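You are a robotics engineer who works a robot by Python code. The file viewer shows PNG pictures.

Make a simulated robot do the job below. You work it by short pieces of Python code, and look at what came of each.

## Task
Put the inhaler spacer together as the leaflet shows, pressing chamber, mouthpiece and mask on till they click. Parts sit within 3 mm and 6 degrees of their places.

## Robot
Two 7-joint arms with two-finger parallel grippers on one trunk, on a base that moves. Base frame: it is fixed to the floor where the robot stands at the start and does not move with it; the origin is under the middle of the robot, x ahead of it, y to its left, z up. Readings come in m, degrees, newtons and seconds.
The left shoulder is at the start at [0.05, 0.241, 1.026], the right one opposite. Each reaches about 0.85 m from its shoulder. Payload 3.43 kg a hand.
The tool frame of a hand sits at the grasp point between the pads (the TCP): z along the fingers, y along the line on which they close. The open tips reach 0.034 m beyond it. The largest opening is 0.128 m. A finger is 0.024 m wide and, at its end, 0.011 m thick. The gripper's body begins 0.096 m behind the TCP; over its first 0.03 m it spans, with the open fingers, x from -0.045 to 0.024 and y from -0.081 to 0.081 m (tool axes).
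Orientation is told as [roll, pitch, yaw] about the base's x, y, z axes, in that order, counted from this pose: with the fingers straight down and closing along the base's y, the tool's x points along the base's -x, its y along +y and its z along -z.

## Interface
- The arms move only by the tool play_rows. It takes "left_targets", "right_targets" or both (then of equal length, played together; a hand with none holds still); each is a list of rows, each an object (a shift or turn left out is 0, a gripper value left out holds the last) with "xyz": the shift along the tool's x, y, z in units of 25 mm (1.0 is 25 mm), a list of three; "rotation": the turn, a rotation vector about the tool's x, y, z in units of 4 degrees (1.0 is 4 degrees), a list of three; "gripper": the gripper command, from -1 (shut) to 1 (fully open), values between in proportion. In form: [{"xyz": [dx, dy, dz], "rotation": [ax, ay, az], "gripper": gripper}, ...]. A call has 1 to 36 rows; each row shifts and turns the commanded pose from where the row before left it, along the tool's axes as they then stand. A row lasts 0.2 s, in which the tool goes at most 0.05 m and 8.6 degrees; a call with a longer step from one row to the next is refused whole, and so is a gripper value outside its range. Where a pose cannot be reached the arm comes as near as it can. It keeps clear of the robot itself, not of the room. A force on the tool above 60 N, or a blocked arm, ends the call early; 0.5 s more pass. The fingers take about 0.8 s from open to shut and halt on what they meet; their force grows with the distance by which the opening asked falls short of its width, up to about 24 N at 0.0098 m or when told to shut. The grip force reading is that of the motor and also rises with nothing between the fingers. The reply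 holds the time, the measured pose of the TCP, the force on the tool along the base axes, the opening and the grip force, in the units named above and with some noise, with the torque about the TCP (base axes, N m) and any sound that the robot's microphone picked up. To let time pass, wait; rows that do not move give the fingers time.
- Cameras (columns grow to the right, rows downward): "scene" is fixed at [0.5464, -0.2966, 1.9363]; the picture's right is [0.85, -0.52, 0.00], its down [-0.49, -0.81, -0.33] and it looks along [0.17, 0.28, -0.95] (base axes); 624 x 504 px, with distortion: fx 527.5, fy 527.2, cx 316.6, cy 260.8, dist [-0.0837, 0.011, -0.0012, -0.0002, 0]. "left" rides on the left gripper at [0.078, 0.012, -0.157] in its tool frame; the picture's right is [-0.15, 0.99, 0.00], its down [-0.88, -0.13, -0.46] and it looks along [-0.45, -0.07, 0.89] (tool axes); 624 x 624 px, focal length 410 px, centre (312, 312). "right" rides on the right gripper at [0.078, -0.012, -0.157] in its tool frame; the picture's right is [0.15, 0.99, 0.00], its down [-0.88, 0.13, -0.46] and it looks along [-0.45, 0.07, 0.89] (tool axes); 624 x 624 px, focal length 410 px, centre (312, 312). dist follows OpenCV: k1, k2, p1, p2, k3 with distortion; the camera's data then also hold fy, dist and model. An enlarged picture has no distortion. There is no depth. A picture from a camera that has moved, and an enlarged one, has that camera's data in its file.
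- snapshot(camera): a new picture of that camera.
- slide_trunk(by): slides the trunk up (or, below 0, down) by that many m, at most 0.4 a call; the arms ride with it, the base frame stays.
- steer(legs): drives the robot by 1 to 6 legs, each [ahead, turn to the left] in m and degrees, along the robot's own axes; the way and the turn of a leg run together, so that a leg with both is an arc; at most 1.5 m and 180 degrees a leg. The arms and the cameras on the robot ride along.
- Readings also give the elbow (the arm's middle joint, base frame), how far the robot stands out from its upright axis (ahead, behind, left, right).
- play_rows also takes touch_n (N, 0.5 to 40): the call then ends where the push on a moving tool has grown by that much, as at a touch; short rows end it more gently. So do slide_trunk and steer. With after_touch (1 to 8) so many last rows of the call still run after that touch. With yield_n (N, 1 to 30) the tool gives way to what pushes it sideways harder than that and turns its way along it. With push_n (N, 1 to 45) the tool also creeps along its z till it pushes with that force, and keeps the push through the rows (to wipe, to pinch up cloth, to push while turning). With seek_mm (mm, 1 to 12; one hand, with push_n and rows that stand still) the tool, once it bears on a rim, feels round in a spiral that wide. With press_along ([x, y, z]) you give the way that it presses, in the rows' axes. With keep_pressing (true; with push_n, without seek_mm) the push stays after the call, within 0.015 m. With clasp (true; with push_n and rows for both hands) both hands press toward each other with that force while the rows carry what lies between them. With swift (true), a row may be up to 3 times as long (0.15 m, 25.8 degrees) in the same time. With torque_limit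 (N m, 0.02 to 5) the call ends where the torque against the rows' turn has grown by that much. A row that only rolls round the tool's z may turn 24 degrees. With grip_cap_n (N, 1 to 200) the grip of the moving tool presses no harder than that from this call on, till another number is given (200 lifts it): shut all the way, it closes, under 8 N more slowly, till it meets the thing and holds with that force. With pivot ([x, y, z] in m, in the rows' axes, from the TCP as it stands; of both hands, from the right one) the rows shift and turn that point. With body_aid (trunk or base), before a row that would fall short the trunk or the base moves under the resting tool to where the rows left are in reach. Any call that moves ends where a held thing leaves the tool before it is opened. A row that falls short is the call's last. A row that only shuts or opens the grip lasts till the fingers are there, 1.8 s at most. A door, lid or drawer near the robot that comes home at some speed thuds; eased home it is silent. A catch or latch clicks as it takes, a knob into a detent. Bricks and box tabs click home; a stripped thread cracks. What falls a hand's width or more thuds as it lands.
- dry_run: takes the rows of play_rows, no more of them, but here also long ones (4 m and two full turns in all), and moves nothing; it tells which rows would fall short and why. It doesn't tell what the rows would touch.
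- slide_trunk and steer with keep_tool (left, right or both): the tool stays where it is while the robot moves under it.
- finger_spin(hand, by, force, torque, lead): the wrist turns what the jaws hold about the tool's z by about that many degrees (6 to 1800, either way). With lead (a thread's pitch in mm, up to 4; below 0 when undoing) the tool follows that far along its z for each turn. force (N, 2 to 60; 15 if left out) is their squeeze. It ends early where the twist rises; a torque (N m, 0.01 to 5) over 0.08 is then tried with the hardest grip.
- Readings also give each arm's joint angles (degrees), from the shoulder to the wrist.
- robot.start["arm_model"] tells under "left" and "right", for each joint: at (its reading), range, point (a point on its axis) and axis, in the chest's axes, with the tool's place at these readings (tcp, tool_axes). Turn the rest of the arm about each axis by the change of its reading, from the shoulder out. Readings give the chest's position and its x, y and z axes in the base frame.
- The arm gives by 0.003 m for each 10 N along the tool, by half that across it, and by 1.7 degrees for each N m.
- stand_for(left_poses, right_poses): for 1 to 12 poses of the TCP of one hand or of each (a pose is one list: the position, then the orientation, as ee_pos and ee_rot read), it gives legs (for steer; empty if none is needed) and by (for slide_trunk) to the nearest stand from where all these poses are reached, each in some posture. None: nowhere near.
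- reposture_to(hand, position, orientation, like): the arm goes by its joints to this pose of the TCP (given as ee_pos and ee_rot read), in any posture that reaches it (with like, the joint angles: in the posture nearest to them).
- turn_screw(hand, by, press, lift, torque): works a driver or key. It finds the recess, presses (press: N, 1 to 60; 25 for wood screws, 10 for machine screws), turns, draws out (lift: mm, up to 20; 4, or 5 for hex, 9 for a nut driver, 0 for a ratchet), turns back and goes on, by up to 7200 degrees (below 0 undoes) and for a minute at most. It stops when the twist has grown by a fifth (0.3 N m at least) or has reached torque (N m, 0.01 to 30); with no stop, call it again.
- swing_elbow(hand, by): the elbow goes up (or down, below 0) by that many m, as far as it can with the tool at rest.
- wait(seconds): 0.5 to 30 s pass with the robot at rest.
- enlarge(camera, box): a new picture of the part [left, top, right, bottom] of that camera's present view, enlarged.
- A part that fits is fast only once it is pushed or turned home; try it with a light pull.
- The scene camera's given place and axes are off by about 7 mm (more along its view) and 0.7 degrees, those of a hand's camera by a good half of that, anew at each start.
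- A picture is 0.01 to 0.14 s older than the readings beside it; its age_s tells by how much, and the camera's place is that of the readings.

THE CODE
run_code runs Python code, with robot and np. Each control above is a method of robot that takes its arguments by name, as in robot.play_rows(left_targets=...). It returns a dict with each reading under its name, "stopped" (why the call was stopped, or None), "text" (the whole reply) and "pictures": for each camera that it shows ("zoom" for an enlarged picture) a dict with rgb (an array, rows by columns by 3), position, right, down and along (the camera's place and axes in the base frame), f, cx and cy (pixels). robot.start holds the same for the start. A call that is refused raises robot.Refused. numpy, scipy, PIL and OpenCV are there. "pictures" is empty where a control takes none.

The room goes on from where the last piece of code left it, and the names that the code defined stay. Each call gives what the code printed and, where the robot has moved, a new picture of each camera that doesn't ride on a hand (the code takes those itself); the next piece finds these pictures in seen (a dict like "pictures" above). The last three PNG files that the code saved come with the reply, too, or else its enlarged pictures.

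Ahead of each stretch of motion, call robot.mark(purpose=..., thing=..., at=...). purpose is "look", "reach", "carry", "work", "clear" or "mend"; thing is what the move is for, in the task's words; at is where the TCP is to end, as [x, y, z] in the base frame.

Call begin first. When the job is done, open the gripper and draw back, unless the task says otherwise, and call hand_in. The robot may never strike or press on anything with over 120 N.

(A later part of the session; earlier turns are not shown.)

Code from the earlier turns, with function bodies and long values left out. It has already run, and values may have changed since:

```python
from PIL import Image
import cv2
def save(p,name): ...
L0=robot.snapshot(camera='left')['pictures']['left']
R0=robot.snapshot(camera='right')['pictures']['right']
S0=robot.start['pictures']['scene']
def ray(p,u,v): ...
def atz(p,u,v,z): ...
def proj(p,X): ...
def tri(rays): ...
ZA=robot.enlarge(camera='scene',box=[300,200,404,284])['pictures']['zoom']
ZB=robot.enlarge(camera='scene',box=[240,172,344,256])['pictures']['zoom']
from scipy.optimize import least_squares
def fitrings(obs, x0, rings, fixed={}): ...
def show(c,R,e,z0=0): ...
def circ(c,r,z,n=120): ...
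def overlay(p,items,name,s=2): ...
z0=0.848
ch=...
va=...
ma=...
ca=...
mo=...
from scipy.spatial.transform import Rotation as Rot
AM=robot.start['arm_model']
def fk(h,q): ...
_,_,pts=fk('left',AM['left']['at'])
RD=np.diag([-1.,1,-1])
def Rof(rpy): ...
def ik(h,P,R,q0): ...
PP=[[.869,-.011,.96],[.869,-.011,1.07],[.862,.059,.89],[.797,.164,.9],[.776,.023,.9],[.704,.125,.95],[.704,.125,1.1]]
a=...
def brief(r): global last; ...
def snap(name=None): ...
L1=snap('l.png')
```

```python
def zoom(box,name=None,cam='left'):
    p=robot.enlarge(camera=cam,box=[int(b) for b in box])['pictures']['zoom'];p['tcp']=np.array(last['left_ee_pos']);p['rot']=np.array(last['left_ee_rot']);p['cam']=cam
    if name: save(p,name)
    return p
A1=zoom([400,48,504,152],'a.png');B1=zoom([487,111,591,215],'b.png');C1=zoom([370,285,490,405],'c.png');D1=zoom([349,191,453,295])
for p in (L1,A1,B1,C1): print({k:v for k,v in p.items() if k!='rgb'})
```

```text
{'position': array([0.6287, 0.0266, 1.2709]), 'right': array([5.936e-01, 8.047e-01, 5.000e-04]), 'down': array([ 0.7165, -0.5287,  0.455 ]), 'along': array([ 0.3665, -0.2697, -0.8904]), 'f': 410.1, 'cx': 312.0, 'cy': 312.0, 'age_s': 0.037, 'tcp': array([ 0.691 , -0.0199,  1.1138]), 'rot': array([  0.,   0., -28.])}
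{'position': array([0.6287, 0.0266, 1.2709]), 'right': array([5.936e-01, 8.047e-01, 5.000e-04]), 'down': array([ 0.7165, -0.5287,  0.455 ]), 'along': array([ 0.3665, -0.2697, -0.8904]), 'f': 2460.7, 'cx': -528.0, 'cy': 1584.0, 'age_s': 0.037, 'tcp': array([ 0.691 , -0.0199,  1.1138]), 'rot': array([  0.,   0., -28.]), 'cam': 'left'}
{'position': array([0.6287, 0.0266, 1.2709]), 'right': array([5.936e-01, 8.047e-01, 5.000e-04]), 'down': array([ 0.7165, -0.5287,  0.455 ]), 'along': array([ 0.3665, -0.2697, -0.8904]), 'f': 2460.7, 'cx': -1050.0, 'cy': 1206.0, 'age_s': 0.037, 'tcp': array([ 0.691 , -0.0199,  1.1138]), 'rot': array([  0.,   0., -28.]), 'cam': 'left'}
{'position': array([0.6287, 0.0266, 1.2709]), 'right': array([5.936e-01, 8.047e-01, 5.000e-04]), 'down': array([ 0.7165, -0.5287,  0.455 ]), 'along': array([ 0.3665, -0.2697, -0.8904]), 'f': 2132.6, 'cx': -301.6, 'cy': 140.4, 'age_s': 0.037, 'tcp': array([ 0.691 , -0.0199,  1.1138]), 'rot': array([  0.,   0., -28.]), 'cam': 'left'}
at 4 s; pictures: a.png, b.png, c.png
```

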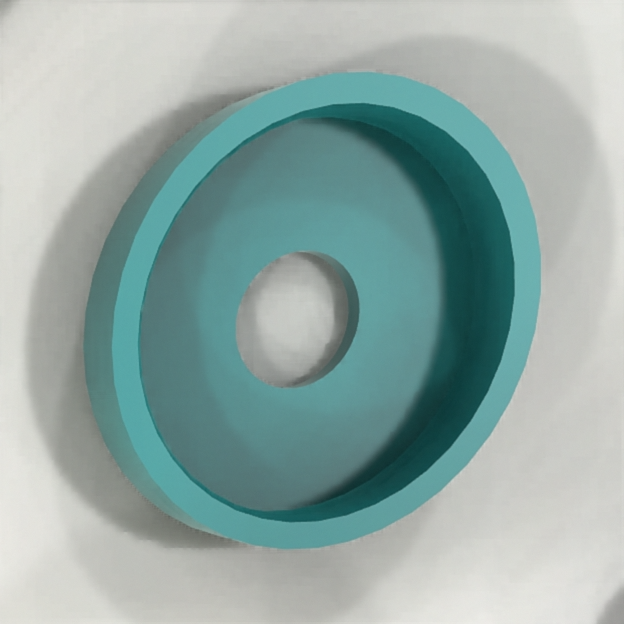

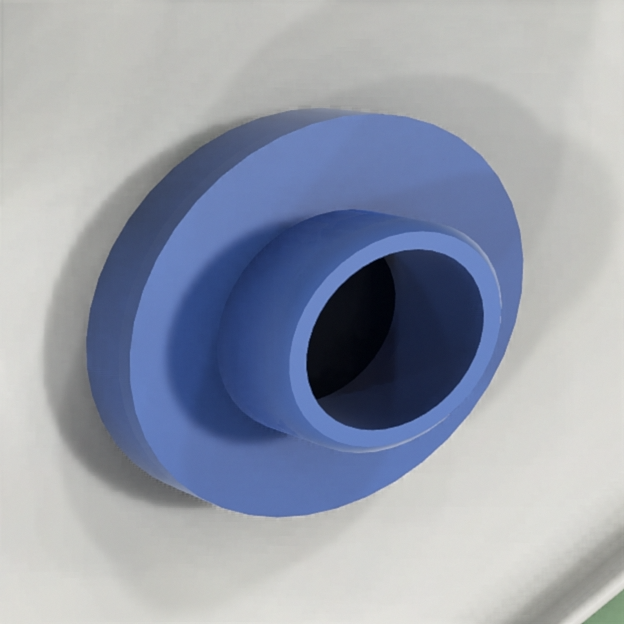

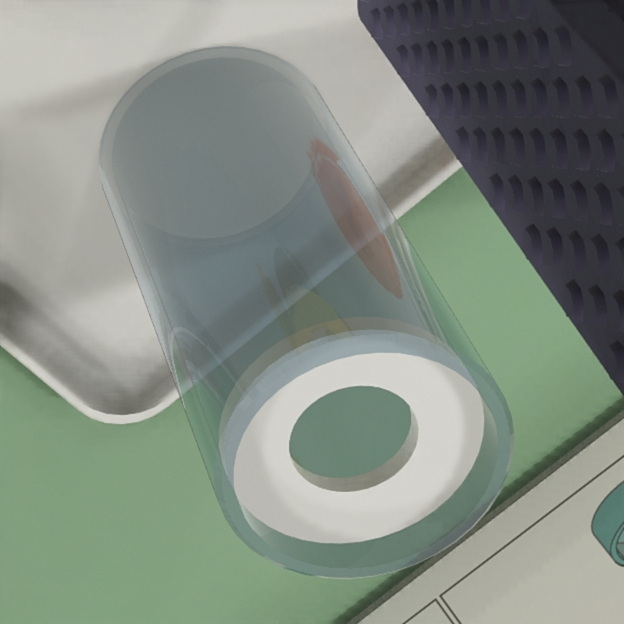

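```python
from scipy.ndimage import map_coordinates,gaussian_filter
def edges(p,c,r,z,w=(8,4,3),arc=None,thr=3.0,n=120):
    """refine a horizontal circle on the picture's edges; returns inlier pixel points"""
    im=np.stack([gaussian_filter(np.asarray(p['rgb'])[...,k].astype(float),1.0) for k in range(3)],-1);H,W=im.shape[:2]
    c=np.array(c[:2],float)
    for ww in w:
        uv=proj(p,circ(c,r,z,n));t=np.roll(uv,-1,0)-np.roll(uv,1,0);nn=np.stack([t[:,1],-t[:,0]],-1);nn/=np.linalg.norm(nn,axis=1)[:,None]
        s=np.arange(-ww,ww+.01,.25);pts=[]
        for i in range(n):
            if not(ww<uv[i,0]<W-ww and ww<uv[i,1]<H-ww): continue
            if arc is not None and not arc(*uv[i]): continue
            q=uv[i]+s[:,None]*nn[i]
            pr=np.stack([map_coordinates(im[...,k],[q[:,1]-.5,q[:,0]-.5],order=1) for k in range(3)],-1)
            g=np.linalg.norm(pr[4:]-pr[:-4],axis=1);j=g.argmax()
            if g[j]>thr and 0<j<len(g)-1: pts.append(q[j+2])
        pts=np.array(pts);P=np.array([atz(p,u,v,z)[:2] for u,v in pts])
        sc=p['f']/((np.r_[c,z]-p['position'])@p['along'])
        f=least_squares(lambda x:(np.linalg.norm(P-x[:2],axis=1)-x[2])*sc,[*c,r],x_scale=.001,loss='cauchy',f_scale=1.0)
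        c,r=f.x[:2],f.x[2]
    keep=np.abs(f.fun)<1.8
    return pts[keep],c,r
def seed(p,pts,z):
    P=np.array([atz(p,u,v,z)[:2] for u,v in pts]);A=np.c_[2*P,np.ones(len(P))];x=np.linalg.lstsq(A,(P**2).sum(1),rcond=None)[0]
    return x[:2],np.sqrt(x[2]+x[0]**2+x[1]**2),z
OBS=[]
def add(p,part,ring,c,r,z,**k):
    pts,c,r=edges(p,c,r,z,**k);OBS.append((p,part,ring,pts));print(part,ring,len(pts),np.round(c,4),round(2000*r,1),round(z,4))
ZA['cam']=ZB['cam']='scene'
for p,part,f,rs in [(ZB,'cap',ca,['top','topin','hole']),(ZB,'mouth',mo,['top','tubein']),(ZA,'mask',ma,['top','topin']),(ZA,'cham',ch,['hole','top']),(ZA,'valve',va,['disc'])]:
    for n in rs: add(p,part,n,f[0],*f[1][n],w=(3,2))
add(A1,'cap','top',*seed(A1,[(112,335),(360,71),(541,270),(290,549)],z0+.017))
add(A1,'cap','topin',*seed(A1,[(139,335),(352,103),(515,275),(295,521)],z0+.017))
add(A1,'cap','hole',*seed(A1,[(236,325),(305,251),(359,310),(290,387)],z0+.004))
add(A1,'cap','bot',*seed(A1,[(84,345),(105,240),(165,150),(100,430),(140,493)],z0),arc=lambda u,v:u<190)
add(B1,'mouth','top',*seed(B1,[(130,360),(372,113),(523,260),(280,517)],z0+.019))
add(B1,'mouth','tubein',*seed(B1,[(306,360),(418,249),(484,315),(372,430)],z0+.039))
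add(B1,'mouth','bot',*seed(B1,[(87,340),(115,240),(200,148),(105,425),(150,477)],z0),arc=lambda u,v:u+v*.4<310)
add(C1,'cham','hole',*seed(C1,[(289,447),(360,386),(418,428),(345,491)],z0+.111))
add(C1,'cham','top',*seed(C1,[(220,480),(370,330),(514,435),(345,577)],z0+.117))
add(C1,'cham','bot',*seed(C1,[(100,160),(135,85),(225,46),(290,62),(315,88)],z0),arc=lambda u,v:v+u*.35<200)
add(D1,'mask','top',*seed(D1,[((u-349)*6,(v-191)*6) for u,v in [(360,245),(403,204),(442,240),(399,284)]],z0+.049),w=(12,5,3))
add(D1,'mask','topin',*seed(D1,[((u-349)*6,(v-191)*6) for u,v in [(366,245),(403,210),(437,242),(399,279)]],z0+.049),w=(12,5,3))
def drawobs(p,name):
    im=np.asarray(p['rgb']).astype('uint8').copy()
    for q,_,_,pts in OBS:
        if q is p:
            for u,v in pts: cv2.circle(im,(int(u),int(v)),1,(255,0,0),-1)
    if name: Image.fromarray(im).save(name)
    return im
Image.fromarray(np.vstack([np.hstack([drawobs(A1,None),drawobs(B1,None)]),np.hstack([drawobs(C1,None),drawobs(D1,None)])])).save('a.png')
CAL={'left':np.zeros(6),'scene':np.zeros(6)}
def cor(p,cal=None):
    x=(cal or CAL)[p.get('cam','left')];M=np.array([p['right'],p['down'],p['along']]).T
    U,_,Vt=np.linalg.svd(M);M=U@Vt
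    q=dict(p);q['position']=np.array(p['position'])+M@x[:3];M=M@Rot.from_rotvec(x[3:]).as_matrix()
    q['right'],q['down'],q['along']=M.T;return q
def atzv(p,pts,z):
    d=p['along']+np.outer((pts[:,0]-p['cx'])/p['f'],p['right'])+np.outer((pts[:,1]-p['cy'])/p['f'],p['down'])
    return p['position']+d*((z-p['position'][2])/d[:,2])[:,None]
CEN=dict(cap=ca[0],mouth=mo[0],mask=ma[0],cham=ch[0],valve=va[0])
RNG={(k,n):list(v) for k,f in dict(cap=ca,mouth=mo,mask=ma,cham=ch,valve=va).items() for n,v in f[1].items()}
EXTRA=[]
def bundle():
    global CAL
    parts=sorted({o[1] for o in OBS});rings=sorted({(o[1],o[2]) for o in OBS})
    def un(x):
        cal={'left':x[:6],'scene':x[6:12]};C={k:x[12+2*i:14+2*i] for i,k in enumerate(parts)};o=12+2*len(parts)
        return cal,C,{k:x[o+2*i:o+2*i+2] for i,k in enumerate(rings)}
    def res(x):
        cal,C,R=un(x);out=[x[:3]/.0025,x[3:6]/np.radians(.3),x[6:9]/.006,x[9:12]/np.radians(.5)]
        for p,k,n,pts in OBS:
            r,z=R[k,n];P=atzv(cor(p,cal),pts,z);out.append((np.linalg.norm(P[:,:2]-C[k],axis=1)-r)/.00015*np.sqrt(4/len(pts)))
        zs=np.array([R[k][1] for k in R if k[1]=='bot']);out.append((zs-zs.mean())/.0005)
        for f in EXTRA: out.append(f(cal,C,R))
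        return np.concatenate(out)
    x0=np.concatenate([CAL['left'],CAL['scene']]+[CEN[k] for k in parts]+[RNG[k] for k in rings])
    s=least_squares(res,x0,x_scale=.001);CAL,C,R=un(s.x);CEN.update(C);RNG.update(R)
    sd=np.sqrt(np.diag(np.linalg.inv(s.jac.T@s.jac)));sc,sC,sR=un(sd)
    print('cost',round(s.cost,1),{k:(np.round(v[:3]*1000,1),np.round(np.degrees(v[3:]),2)) for k,v in CAL.items()})
    for k in parts: print(k,np.round(C[k],4),'+-',np.round(sC[k]*1000,1),{n:(float(round(2000*R[kk,n][0],1)),float(round(R[kk,n][1],4))) for kk,n in rings if kk==k})
bundle()
```

```text
cap top 119 [0.7039 0.1247] 60.4 0.8651
cap topin 120 [0.7038 0.1246] 53.0 0.8654
cap hole 119 [0.7038 0.1245] 18.0 0.8524
mouth top 118 [0.7971 0.1632] 58.1 0.8673
mouth tubein 120 [0.7974 0.1635] 24.8 0.8869
mask top 115 [0.7756 0.0229] 74.5 0.8969
mask topin 120 [0.7757 0.023 ] 64.3 0.8966
cham hole 115 [ 0.8692 -0.0108] 21.8 0.9598
cham top 94 [ 0.8694 -0.0107] 50.2 0.9654
valve disc 110 [0.8621 0.0586] 41.2 0.85
cap top 118 [0.7025 0.1281] 62.2 0.865
cap topin 120 [0.7025 0.1281] 54.6 0.865
cap hole 117 [0.7024 0.1279] 18.5 0.852
cap bot 41 [0.7022 0.1277] 62.1 0.848
mouth top 117 [0.7977 0.1683] 59.4 0.867
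mouth tubein 120 [0.7981 0.1687] 25.5 0.887
mouth bot 41 [0.7989 0.1693] 60.0 0.848
cham hole 118 [ 0.8738 -0.0099] 22.6 0.959
cham top 92 [ 0.874  -0.0099] 51.9 0.965
cham bot 50 [ 0.8735 -0.0103] 51.7 0.848
mask top 108 [0.7767 0.0232] 77.0 0.897
mask topin 120 [0.7768 0.0232] 66.5 0.897
cost 12.7 {'left': (array([0. , 0.8, 0.3]), array([0.15, 0.2 , 0.06])), 'scene': (array([-4.8, -0. ,  0.5]), array([ 0.27,  0.  , -0.09]))}
cap [0.6999 0.1249] +- [2.7 2.8] {'bot': (59.6, 0.8656), 'hole': (17.7, 0.8704), 'top': (59.5, 0.8833), 'topin': (52.2, 0.8833)}
cham [ 0.864  -0.0073] +- [3.3 2.6] {'bot': (49.6, 0.8657), 'hole': (21.6, 0.9723), 'top': (49.6, 0.9783)}
mask [0.7704 0.0246] +- [2.9 2.5] {'top': (73.4, 0.9147), 'topin': (63.3, 0.9148)}
mouth [0.7927 0.165 ] +- [3.1 3. ] {'bot': (57.7, 0.8656), 'top': (57.5, 0.8812), 'tubein': (24.6, 0.9012)}
valve [ 0.5424 -0.2939] +- [1273.9 2377.2] {'disc': (0.0, 1.9358)}
at 4 s; pictures: a.png
```

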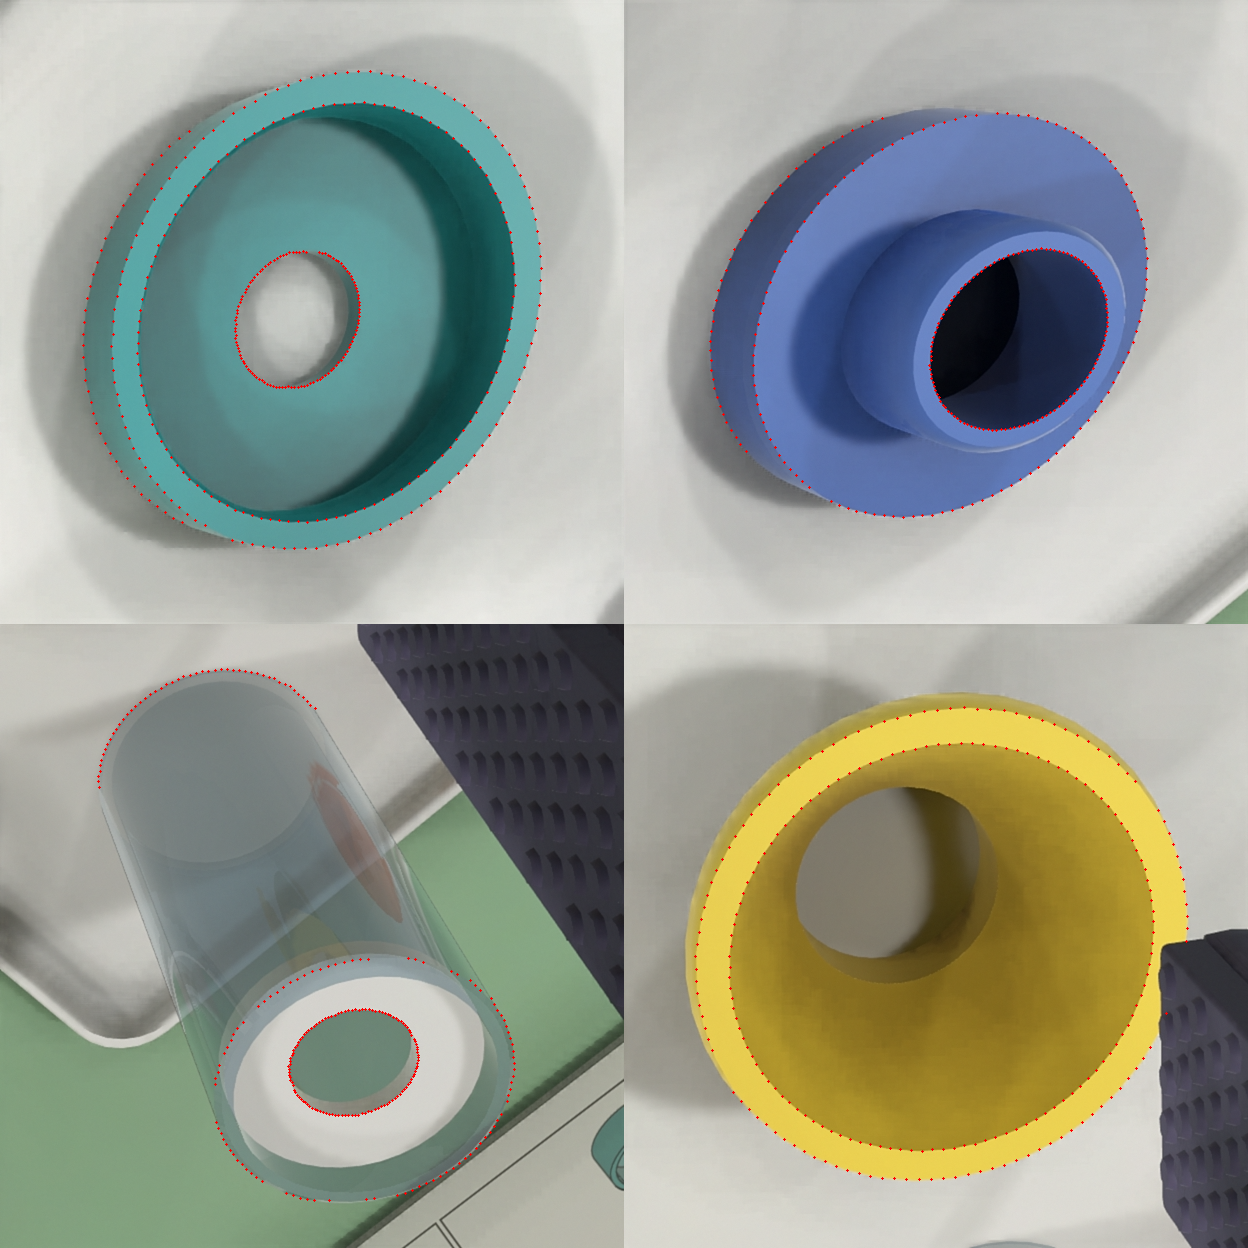

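```python
CEN['valve']=np.array([.857,.061]);RNG['valve','disc']=[.0205,.8676]
EXTRA.append(lambda cal,C,R:np.array([(R['valve','disc'][1]-R['cap','bot'][1]-.002)/.001]))
def bundle():
    global CAL
    parts=sorted({o[1] for o in OBS});rings=sorted({(o[1],o[2]) for o in OBS})
    def un(x):
        cal={'left':x[:6],'scene':x[6:12]};C={k:x[12+2*i:14+2*i] for i,k in enumerate(parts)};o=12+2*len(parts)
        return cal,C,{k:x[o+2*i:o+2*i+2] for i,k in enumerate(rings)}
    def res(x):
        cal,C,R=un(x);out=[x[:3]/.0025,x[3:6]/np.radians(.3),x[6:9]/.006,x[9:12]/np.radians(.5)]
        for p,k,n,pts in OBS:
            r,z=R[k,n];q=cor(p,cal);P=atzv(q,pts,z);h=q['position'][2]-z;sg=h*(.00015 if p['cam']=='scene' else .0005)
            out.append((np.linalg.norm(P[:,:2]-C[k],axis=1)-r)/sg*np.sqrt(4/len(pts)))
        zs=np.array([R[k][1] for k in R if k[1]=='bot']);out.append((zs-zs.mean())/.0005)
        for f in EXTRA: out.append(f(cal,C,R))
        return np.concatenate(out)
    x0=np.concatenate([CAL['left'],CAL['scene']]+[CEN[k] for k in parts]+[RNG[k] for k in rings])
    s=least_squares(res,x0,x_scale=.001);CAL,C,R=un(s.x);CEN.update(C);RNG.update(R)
    sd=np.sqrt(np.diag(np.linalg.inv(s.jac.T@s.jac)));sc,sC,sR=un(sd)
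    print('cost',round(s.cost,1),{k:(np.round(v[:3]*1000,1),np.round(np.degrees(v[3:]),2)) for k,v in CAL.items()})
    for k in parts: print(k,np.round(C[k],4),'+-',np.round(sC[k]*1000,1),{n:(float(round(2000*R[kk,n][0],1)),float(round(R[kk,n][1],4))) for kk,n in rings if kk==k})
bundle()
YAW=-28.
def gcmd(w): return float(np.clip(w/.128*2-1,-1,1))
def mkrows(way,rpy=None,w=None,step=.035,n=None,wspan=(0,1)):
    P0=np.array(last['left_ee_pos']);R0_=Rof(last['left_ee_rot']);R1=Rof(rpy if rpy is not None else [0,0,YAW])
    W=np.vstack([P0,np.atleast_2d(way)])
    for _ in range(3):
        if len(W)>2: W=np.vstack([W[0]]+[x for a,b in zip(W[:-1],W[1:]) for x in (.75*a+.25*b,.25*a+.75*b)][1:-1]+[W[-1]])
    s=np.r_[0,np.cumsum(np.linalg.norm(np.diff(W,axis=0),axis=1))];rv=Rot.from_matrix(R0_.T@R1).as_rotvec()
    n=n or max(2,int(np.ceil(max(s[-1]/step,np.degrees(np.linalg.norm(rv))/7.5)*1.35)))
    t=np.linspace(0,1,n+1);e=.35*t+.65*(3*t*t-2*t**3)
    Ps=np.stack([np.interp(e*s[-1],s,W[:,k]) for k in range(3)],-1);rows=[];w0=last['left_grip_width']
    for i in range(n):
        Ri=R0_@Rot.from_rotvec(rv*e[i]).as_matrix()
        row={'xyz':(Ri.T@(Ps[i+1]-Ps[i])/.025).tolist(),'rotation':(np.degrees(rv)*(e[i+1]-e[i])/4).tolist()}
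        if w is not None and t[i+1]>wspan[0]: row['gripper']=gcmd(w0+(w-w0)*min(1,(t[i+1]-wspan[0])/(wspan[1]-wspan[0])))
        rows.append(row)
    return rows
def go(way,rpy=None,w=None,step=.035,n=None,wspan=(0,1),**k):
    brief(robot.play_rows(left_targets=mkrows(way,rpy,w,step,n,wspan),**k))
c=CEN['cham']
rows=mkrows([[c[0]-.01,c[1],1.08],[c[0],c[1],1.04]],w=.08)
print(robot.dry_run(left_targets=rows)['text'])
robot.mark(purpose='reach',thing='chamber',at=[float(c[0]),float(c[1]),0.97])
brief(robot.play_rows(left_targets=rows))
L2=snap('l.png')
```

```text
cost 12.5 {'left': (array([0.1, 0.7, 0.4]), array([0.16, 0.19, 0.06])), 'scene': (array([-4.7,  0.1, -0.6]), array([ 0.26,  0.  , -0.1 ]))}
cap [0.7    0.1252] +- [2.8 2.8] {'bot': (59.7, 0.8647), 'hole': (17.8, 0.8694), 'top': (59.6, 0.8823), 'topin': (52.3, 0.8823)}
cham [ 0.8644 -0.0073] +- [3.3 2.6] {'bot': (49.6, 0.8647), 'hole': (21.7, 0.9716), 'top': (49.7, 0.9776)}
mask [0.7707 0.0247] +- [2.9 2.5] {'top': (73.5, 0.9139), 'topin': (63.5, 0.9139)}
mouth [0.793  0.1653] +- [3.1 3. ] {'bot': (57.8, 0.8646), 'top': (57.6, 0.8803), 'tubein': (24.6, 0.9003)}
valve [0.8564 0.0606] +- [3.4 2.8] {'disc': (40.7, 0.8667)}
every row is in reach
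t 6.4 pos [0.8646, -0.0066, 1.0397] rot [-0.2, -0.3, -28.1] F [0.4, 0.5, 0.9] M [0.02, -0.01, -0.02] w 0.0803 gf 0.1 q [-45.7, 137.4, 44.6, 79.9, 122.7, -84.9, 23.0] stop None
   > left joints allow a turn about the tool's z of: [200.0, -150.0]
at 6 s; pictures: scene, l.png
```

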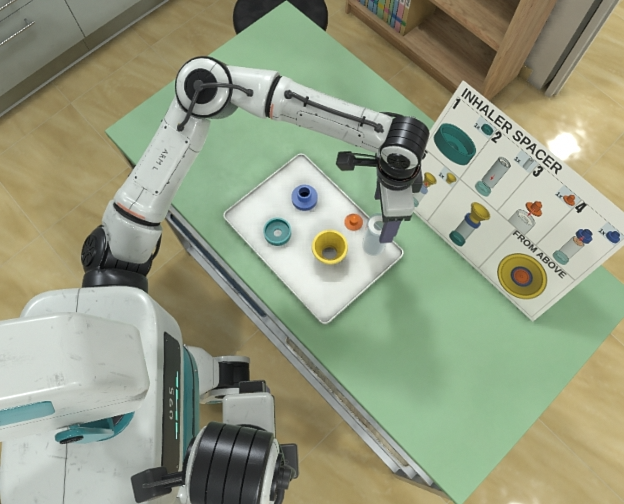

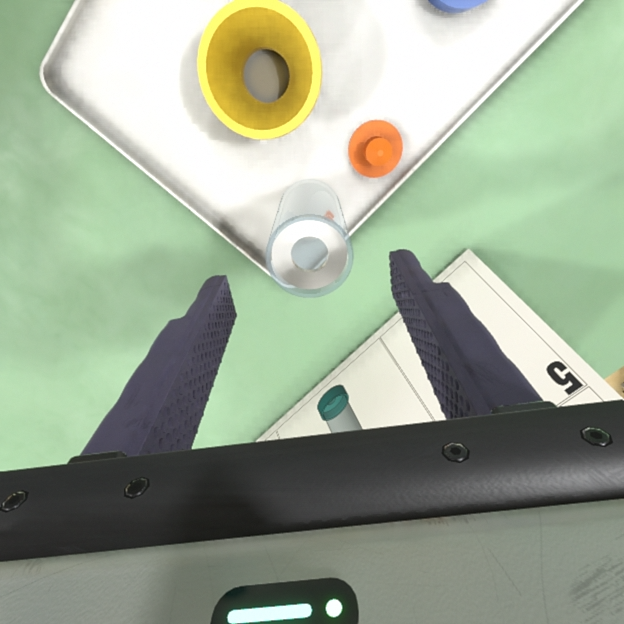

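```python
C2=zoom([245,172,375,302]);V2=zoom([324,97,428,201]);D2=zoom([186,0,334,148])
def auto(p,part,ring,**k):
    q=cor(p);pts,c,r=edges(q,CEN[part],*RNG[part,ring],**k);OBS.append((p,part,ring,pts));print(part,ring,len(pts),np.round(c,4),round(2000*r,1))
add(C2,'cham','top',*seed(C2,[((u-245)*4.8,(v-172)*4.8) for u,v in [(266.5,255),(310,213),(353,255),(310,297)]],.9776),w=(8,4,3))
add(C2,'cham','hole',*seed(C2,[((u-245)*4.8,(v-172)*4.8) for u,v in [(291,253),(310,236),(328,253),(310,271)]],.9716),w=(8,4,3))
add(V2,'valve','disc',*seed(V2,[((u-324)*6,(v-97)*6) for u,v in [(348.5,150),(377,120),(403,148),(375,178)]],.8667),w=(10,4,3))
auto(D2,'mask','top',w=(12,5,3));auto(D2,'mask','topin',w=(12,5,3))
auto(C2,'cham','bot',w=(12,5,3),arc=lambda u,v:v<140)
Image.fromarray(np.hstack([drawobs(C2,None),drawobs(V2,None),drawobs(D2,None)])).save('a.png')
bundle()
FA=zoom([170,250,274,354],'b.png');FB=zoom([350,225,454,329],'c.png')
```

```text
cham top 112 [ 0.8637 -0.0077] 49.8 0.9776
cham hole 94 [ 0.8638 -0.0077] 21.8 0.9716
valve disc 118 [0.8557 0.0593] 41.0 0.8667
mask top 105 [0.7712 0.0251] 74.2
mask topin 120 [0.7708 0.0249] 63.5
cham bot 44 [ 0.8644 -0.007 ] 49.6
cost 31.1 {'left': (array([0.3, 0.8, 0.5]), array([0.14, 0.27, 0.01])), 'scene': (array([-5.4,  1. , -0.9]), array([ 0.34,  0.05, -0.21]))}
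cap [0.7004 0.1256] +- [2.4 2.4] {'bot': (60.1, 0.8653), 'hole': (17.8, 0.869), 'top': (59.7, 0.8819), 'topin': (52.4, 0.8819)}
cham [ 0.8648 -0.0068] +- [2.3 2.3] {'bot': (49.7, 0.865), 'hole': (21.7, 0.9717), 'top': (49.7, 0.9776)}
mask [0.7713 0.0251] +- [2.4 2.4] {'top': (73.9, 0.9135), 'topin': (63.5, 0.9136)}
mouth [0.7933 0.1658] +- [2.4 2.4] {'bot': (58.1, 0.865), 'top': (57.7, 0.8803), 'tubein': (24.6, 0.9003)}
valve [0.8565 0.0606] +- [2.4 2.4] {'disc': (40.8, 0.8684)}
at 6 s; pictures: a.png, b.png, c.png
```

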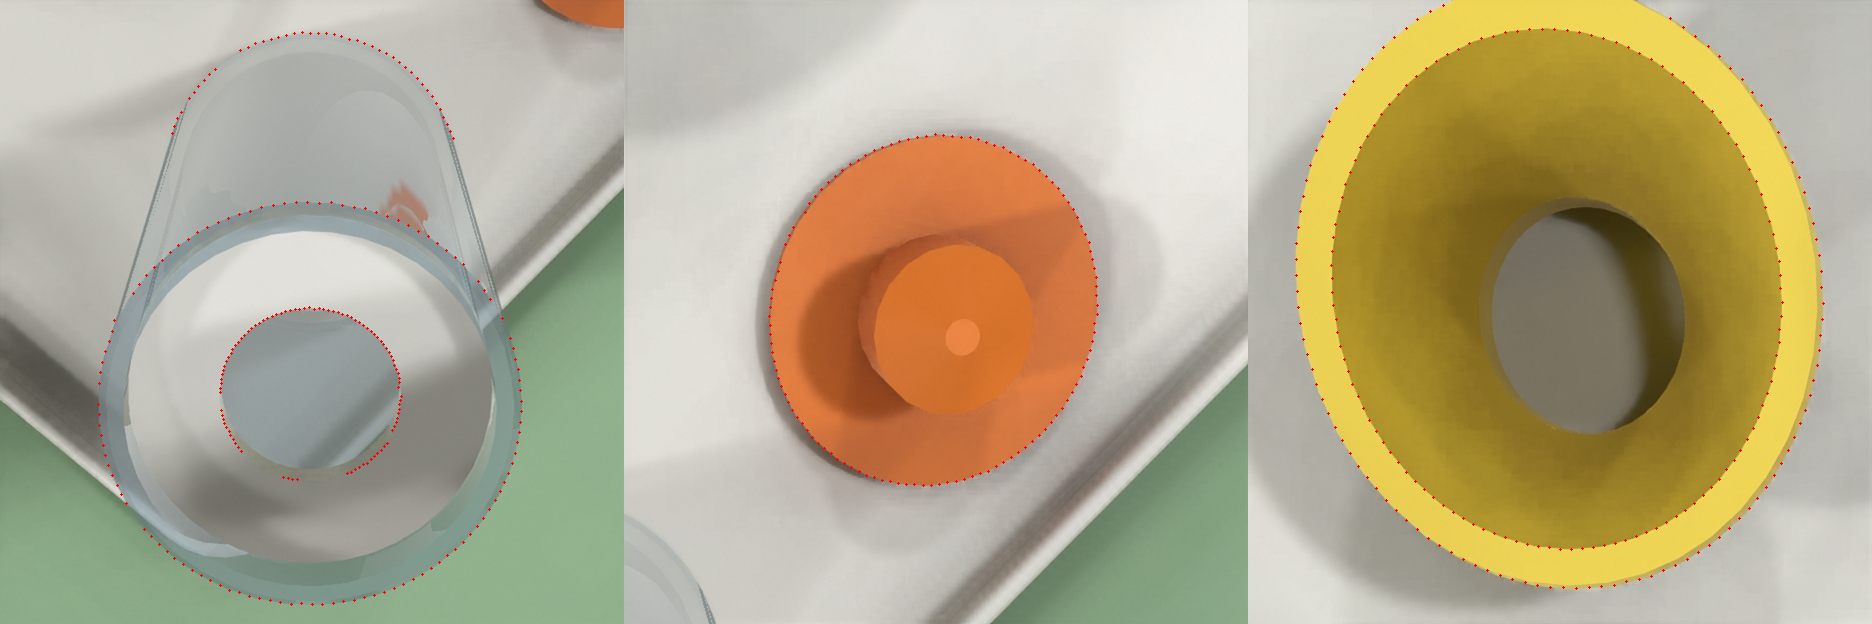

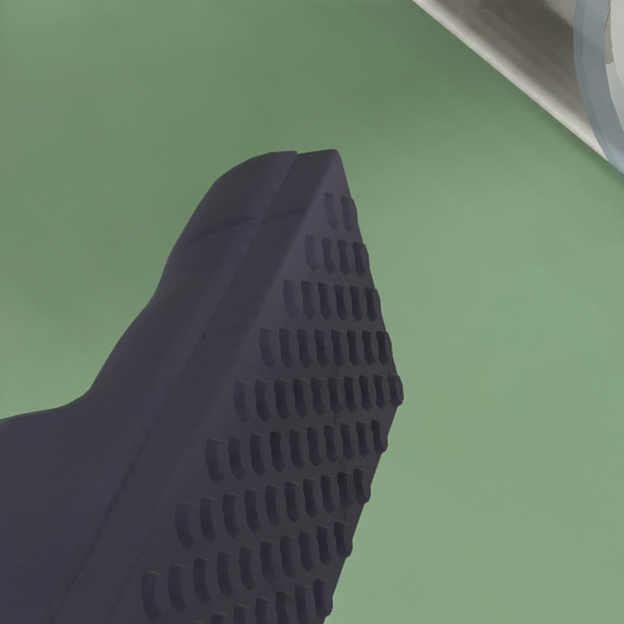

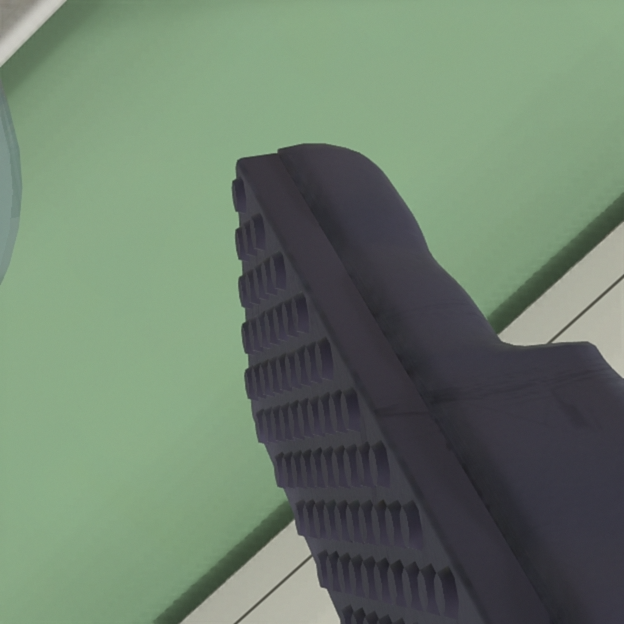

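```python
def totool(p,X): return (np.atleast_2d(X)-p['tcp'])@Rof(p['rot'])
def attool(p,u,v,zt,cal=None):
    o,d=ray(cor(p,cal),u,v);R=Rof(p['rot']);o=R.T@(o-p['tcp']);d=R.T@d;return o+d*(zt-o[2])/d[2]
tips=[(FA,338,149),(FA,399,398),(FB,238,158),(FB,252,402)]
for p,u,v in tips: print(np.round(attool(p,u,v,.034)*1000,1))
print(totool(FA,FA['position']),totool(C2,[*CEN['cham'],.9776]))
```

```text
[  7.2 -41.   34. ]
[-16.5 -41.2  34. ]
[ 7.6 40.8 34. ]
[-14.4  40.8  34. ]
[[ 0.07759593  0.01108061 -0.1582481 ]] [[3.69146688e-05 1.95576955e-04 6.21003536e-02]]
at 6 s; pictures: none, as the robot has not moved
```

```python
SZ=zoom([335,175,439,259],cam='scene')
def fingers(p,name,w=None):
    q=cor(p);w=w or last['left_grip_width'];R=Rof(p['rot']);im=cv2.resize(np.asarray(p['rgb']).astype('uint8'),None,fx=2,fy=2,interpolation=cv2.INTER_CUBIC)
    for sy in (-1,1):
        for yy,col in ((w/2,(255,0,0)),(w/2+.011,(255,255,0))):
            X=np.array([[-.012,sy*yy,-.02],[-.012,sy*yy,.034],[.012,sy*yy,.034],[.012,sy*yy,-.02]])@R.T+p['tcp']
            cv2.polylines(im,[np.round(proj(q,X)*2).astype(np.int32)],False,col,1)
    Image.fromarray(im).save(name)
fingers(SZ,'a.png');fingers(L2,'b.png')
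```

```text
at 6 s; pictures: a.png, b.png
```

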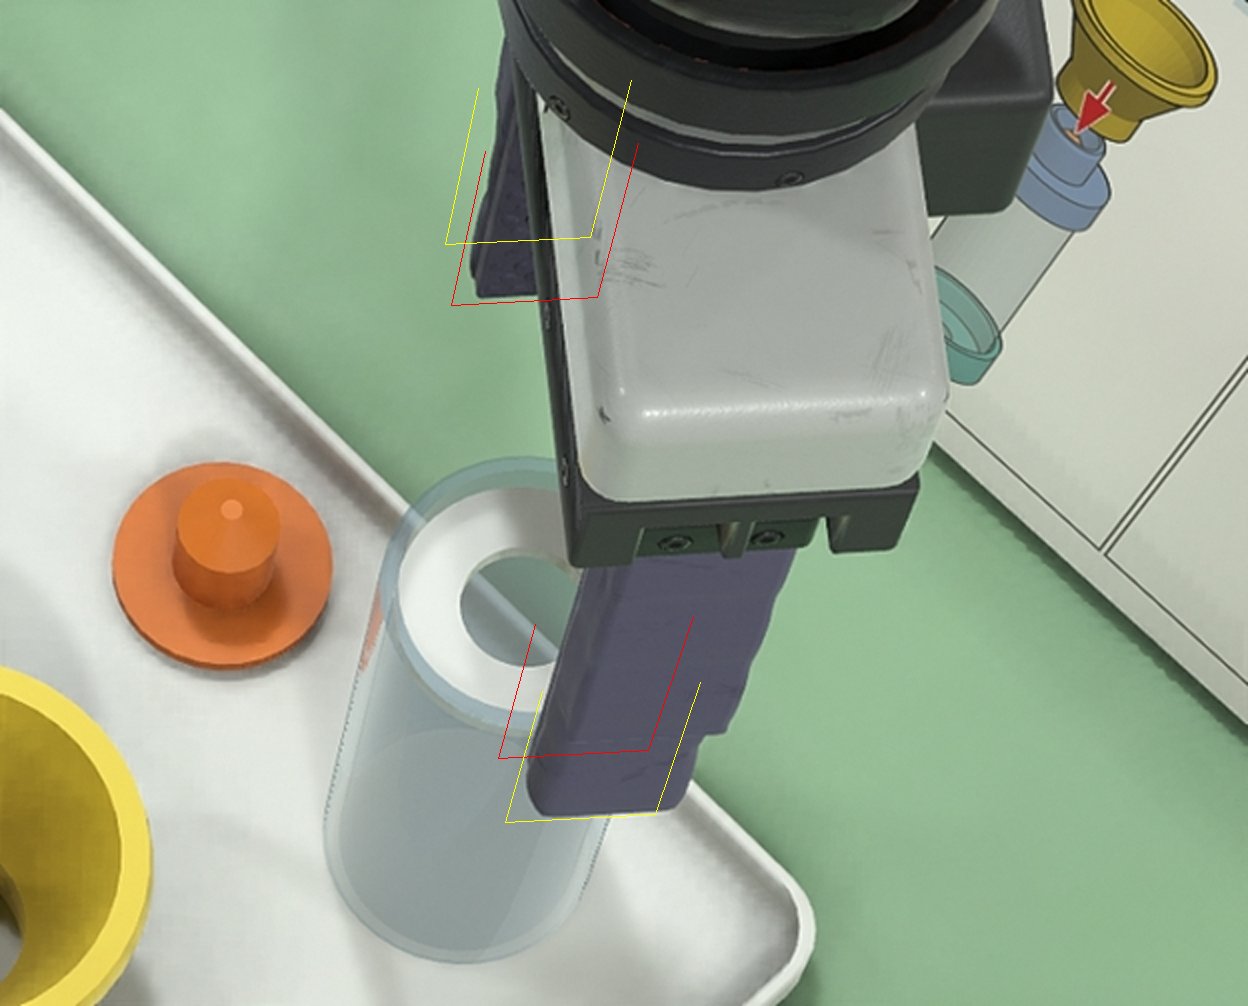

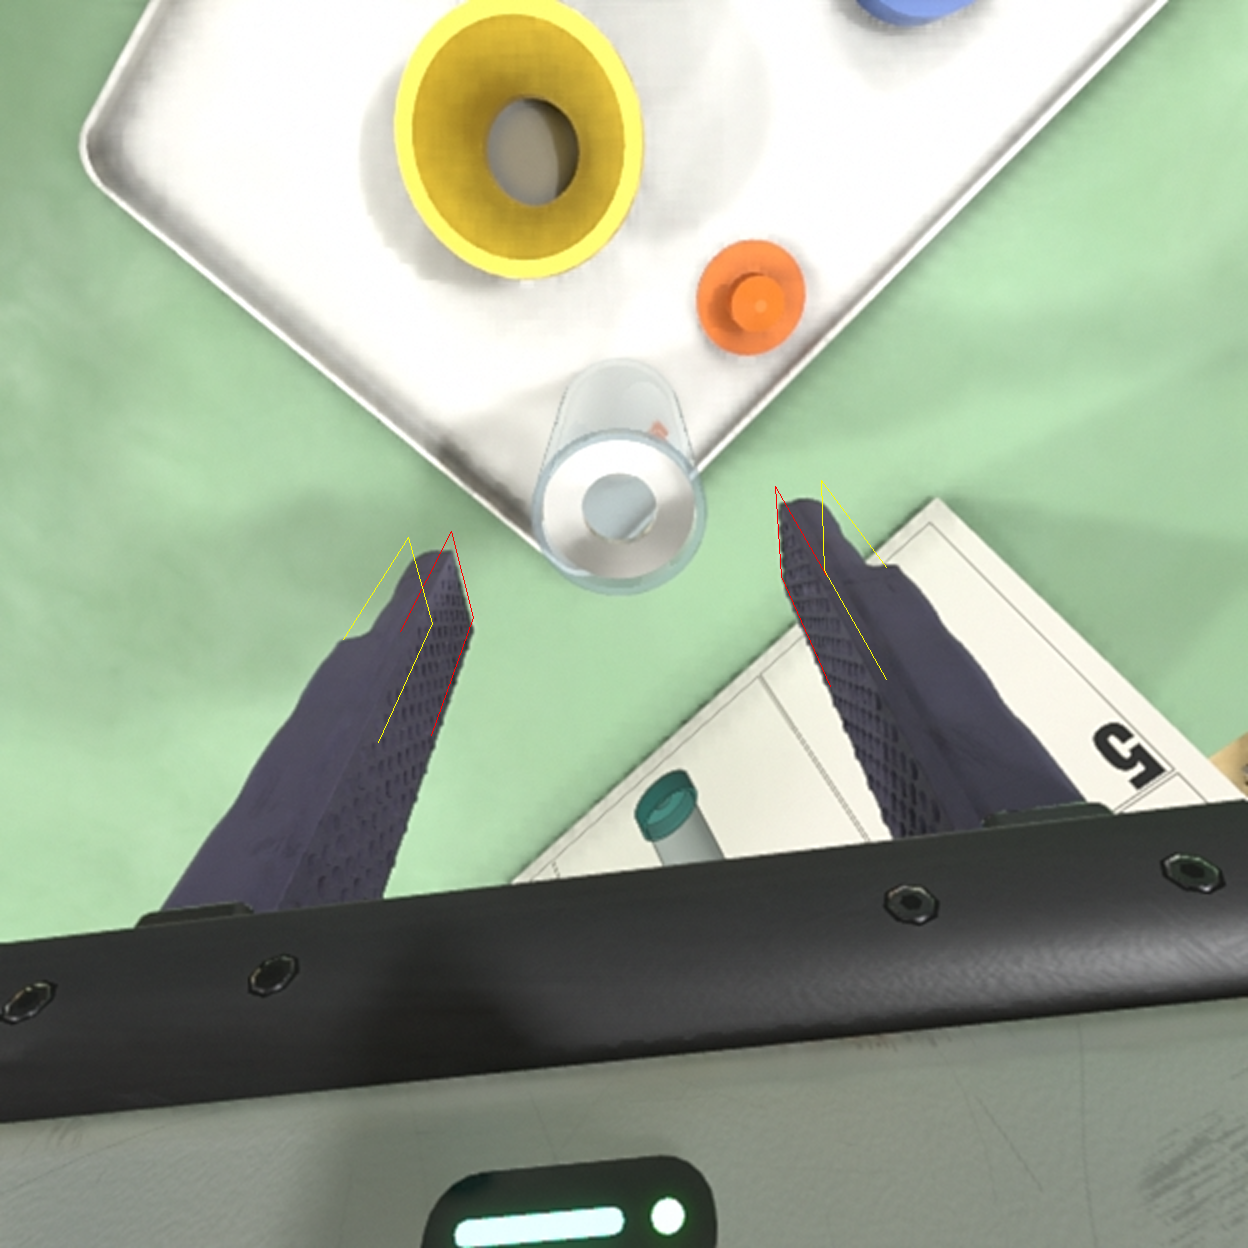

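```python
RY=Rof([0,0,YAW]);GO=np.array([-.004,-.0002,0])
def tcpfor(c,z,off=GO): return np.array([c[0],c[1],z])-RY@np.array([off[0],off[1],0])
P=tcpfor(CEN['cham'],.968)
robot.mark(purpose='reach',thing='chamber',at=P.tolist())
go([P+[0,0,.04],P],w=.07,step=.025)
L3=snap()
brief(robot.play_rows(left_targets=[{'gripper':-1}]))
L4=snap('l.png');C4=zoom([225,185,445,405],'c.png')
```

```text
t 8.1 pos [0.8597, -0.004, 0.9696] rot [0.0, 0.3, -28.1] F [0.0, 0.1, -0.8] M [0.01, 0.0, -0.02] w 0.0702 gf 0.0 q [-50.7, 135.4, 41.8, 85.5, 119.3, -76.2, 25.4] stop None
   > left joints allow a turn about the tool's z of: [200.0, -150.0]
t 9.3 pos [0.8594, -0.0043, 0.9696] rot [0.3, 0.4, -28.1] F [-0.2, -0.1, 0.2] M [-0.04, 0.0, -0.02] w 0.0486 gf 24.0 q [-50.6, 135.6, 41.7, 85.7, 119.0, -76.2, 25.8] stop None
   > left_mean force: [0.04, 0.1, 0.14]
   > right_mean force: [0.39, -0.2, -0.11]
   > left joints allow a turn about the tool's z of: [200.0, -150.0]
at 9 s; pictures: scene, l.png, c.png
```

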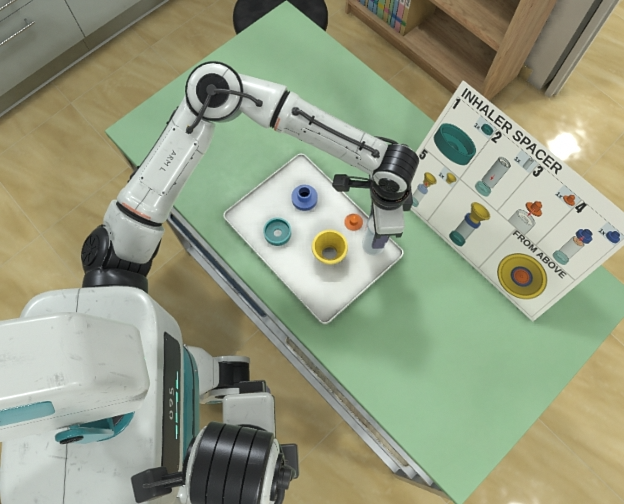

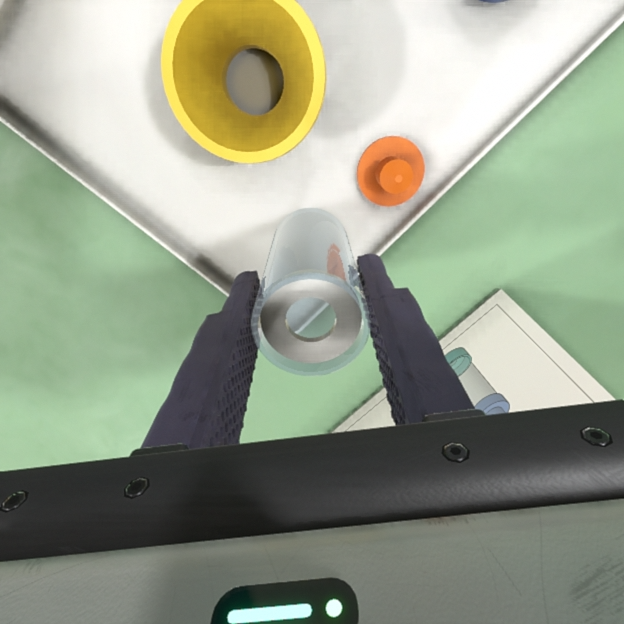

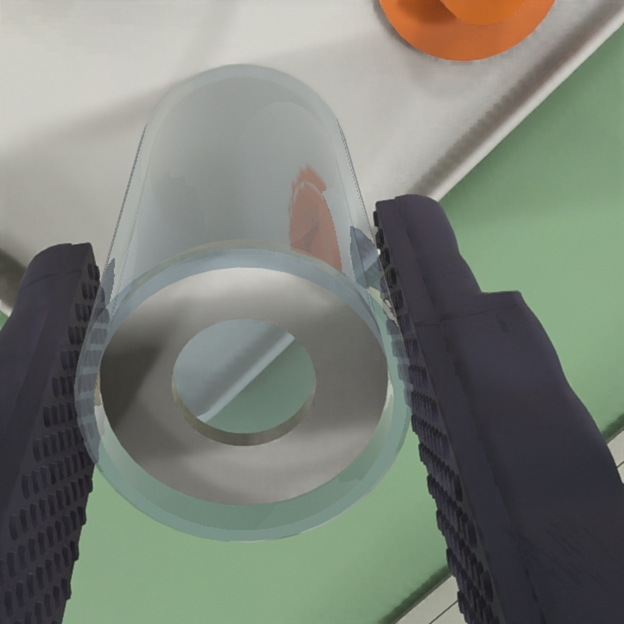

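```python
V4=zoom([339,119,443,223]);D4=zoom([155,0,331,176])
auto(V4,'valve','disc',w=(12,5,3));auto(D4,'mask','topin',w=(10,5,3))
add(V4,'valve','stemt',*seed(V4,[((u-339)*6,(v-119)*6) for u,v in [(380,176),(396,160),(412,176),(396,192)]],.884),w=(10,4,3),thr=1.5)
add(V2,'valve','stemt',*seed(V2,[(251,332),(332,245),(408,330),(328,414)],.884),w=(5,3),thr=1.5)
add(ZA,'valve','stemt',va[0],*va[1]['stemt'],w=(3,2),thr=1.5)
RNG['valve','stemt']=[.0095,.884]
bundle()
def meas(p,c,r,z,**k):
    pts,c,r2=edges(cor(p),c,r,z,**k);return np.r_[c,z],r2,pts
for n,arc in (('bot',lambda u,v:v<135),('hole',None),('top',None)):
    X,r,pts=meas(C4,CEN['cham'],*RNG['cham',n],w=(6,3,3),arc=arc);print(n,np.round(X,4),round(r*2000,1),len(pts),np.round(totool(C4,X)*1000,1))
CHB=totool(C4,np.r_[CEN['cham'],RNG['cham','bot'][1]])[0]
P0=np.array(last['left_ee_pos']);P=tcpfor(CEN['cap'],.896+CHB[2],CHB);print(CHB,P)
robot.mark(purpose='carry',thing='chamber',at=[float(P[0]),float(P[1]),.974])
go([P0+[0,0,.09],[P0[0]-.04,P0[1]+.035,1.062],[P[0],P[1],1.055],P],rpy=[0,0,YAW])
L5=snap('l.png');C5=zoom([245,160,375,290],'c.png');S5=zoom([236,172,340,256],'a.png',cam='scene')
```

```text
valve disc 109 [0.857  0.0591] 40.6
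mask topin 101 [0.7718 0.0237] 63.3
valve stemt 117 [0.8562 0.0583] 18.8 0.884
valve stemt 118 [0.8557 0.0594] 18.9 0.884
valve stemt 120 [0.8624 0.0588] 19.0 0.8666
cost 126.7 {'left': (array([-0.9, -2.8,  8.3]), array([-0.34,  0.02, -0.38])), 'scene': (array([-9. ,  0.4,  6.1]), array([-0.02,  0.4 , -0.59]))}
cap [0.7006 0.1206] +- [2.3 2.3] {'bot': (60.7, 0.8575), 'hole': (17.8, 0.8593), 'top': (59.6, 0.8724), 'topin': (52.3, 0.8724)}
cham [ 0.8651 -0.0102] +- [2.3 2.3] {'bot': (48.4, 0.8572), 'hole': (21.8, 0.9642), 'top': (49.7, 0.9701)}
mask [0.7718 0.0206] +- [2.3 2.3] {'top': (73.8, 0.9053), 'topin': (63.4, 0.9055)}
mouth [0.7932 0.1611] +- [2.3 2.3] {'bot': (59.0, 0.857), 'top': (57.6, 0.8709), 'tubein': (24.6, 0.8912)}
valve [0.8567 0.0558] +- [2.3 2.3] {'disc': (40.5, 0.8611), 'stemt': (18.7, 0.8782)}
bot [ 0.866  -0.0111  0.8572] 49.9 38 [[ -9.8  -3.5 112.3]]
hole [ 0.865  -0.0102  0.9642] 21.7 111 [[-7.8 -2.6  5.3]]
top [ 0.8649 -0.0102  0.9701] 49.4 94 [[-7.7 -2.6 -0.6]]
[-0.00861259 -0.00306252  0.11229846] [0.69445166 0.12736575 1.00829846]
t 12.3 pos [0.6926, 0.1266, 1.0088] rot [-0.2, -0.2, -27.6] F [-0.5, -0.2, 0.3] M [-0.03, -0.02, -0.02] w 0.0487 gf 24.3 q [-10.3, 92.2, 32.8, 128.1, 106.0, -105.8, 41.6] stop None
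   > left joints allow a turn about the tool's z of: [210.0, -130.0]
at 12 s; pictures: scene, l.png, c.png, a.png
```

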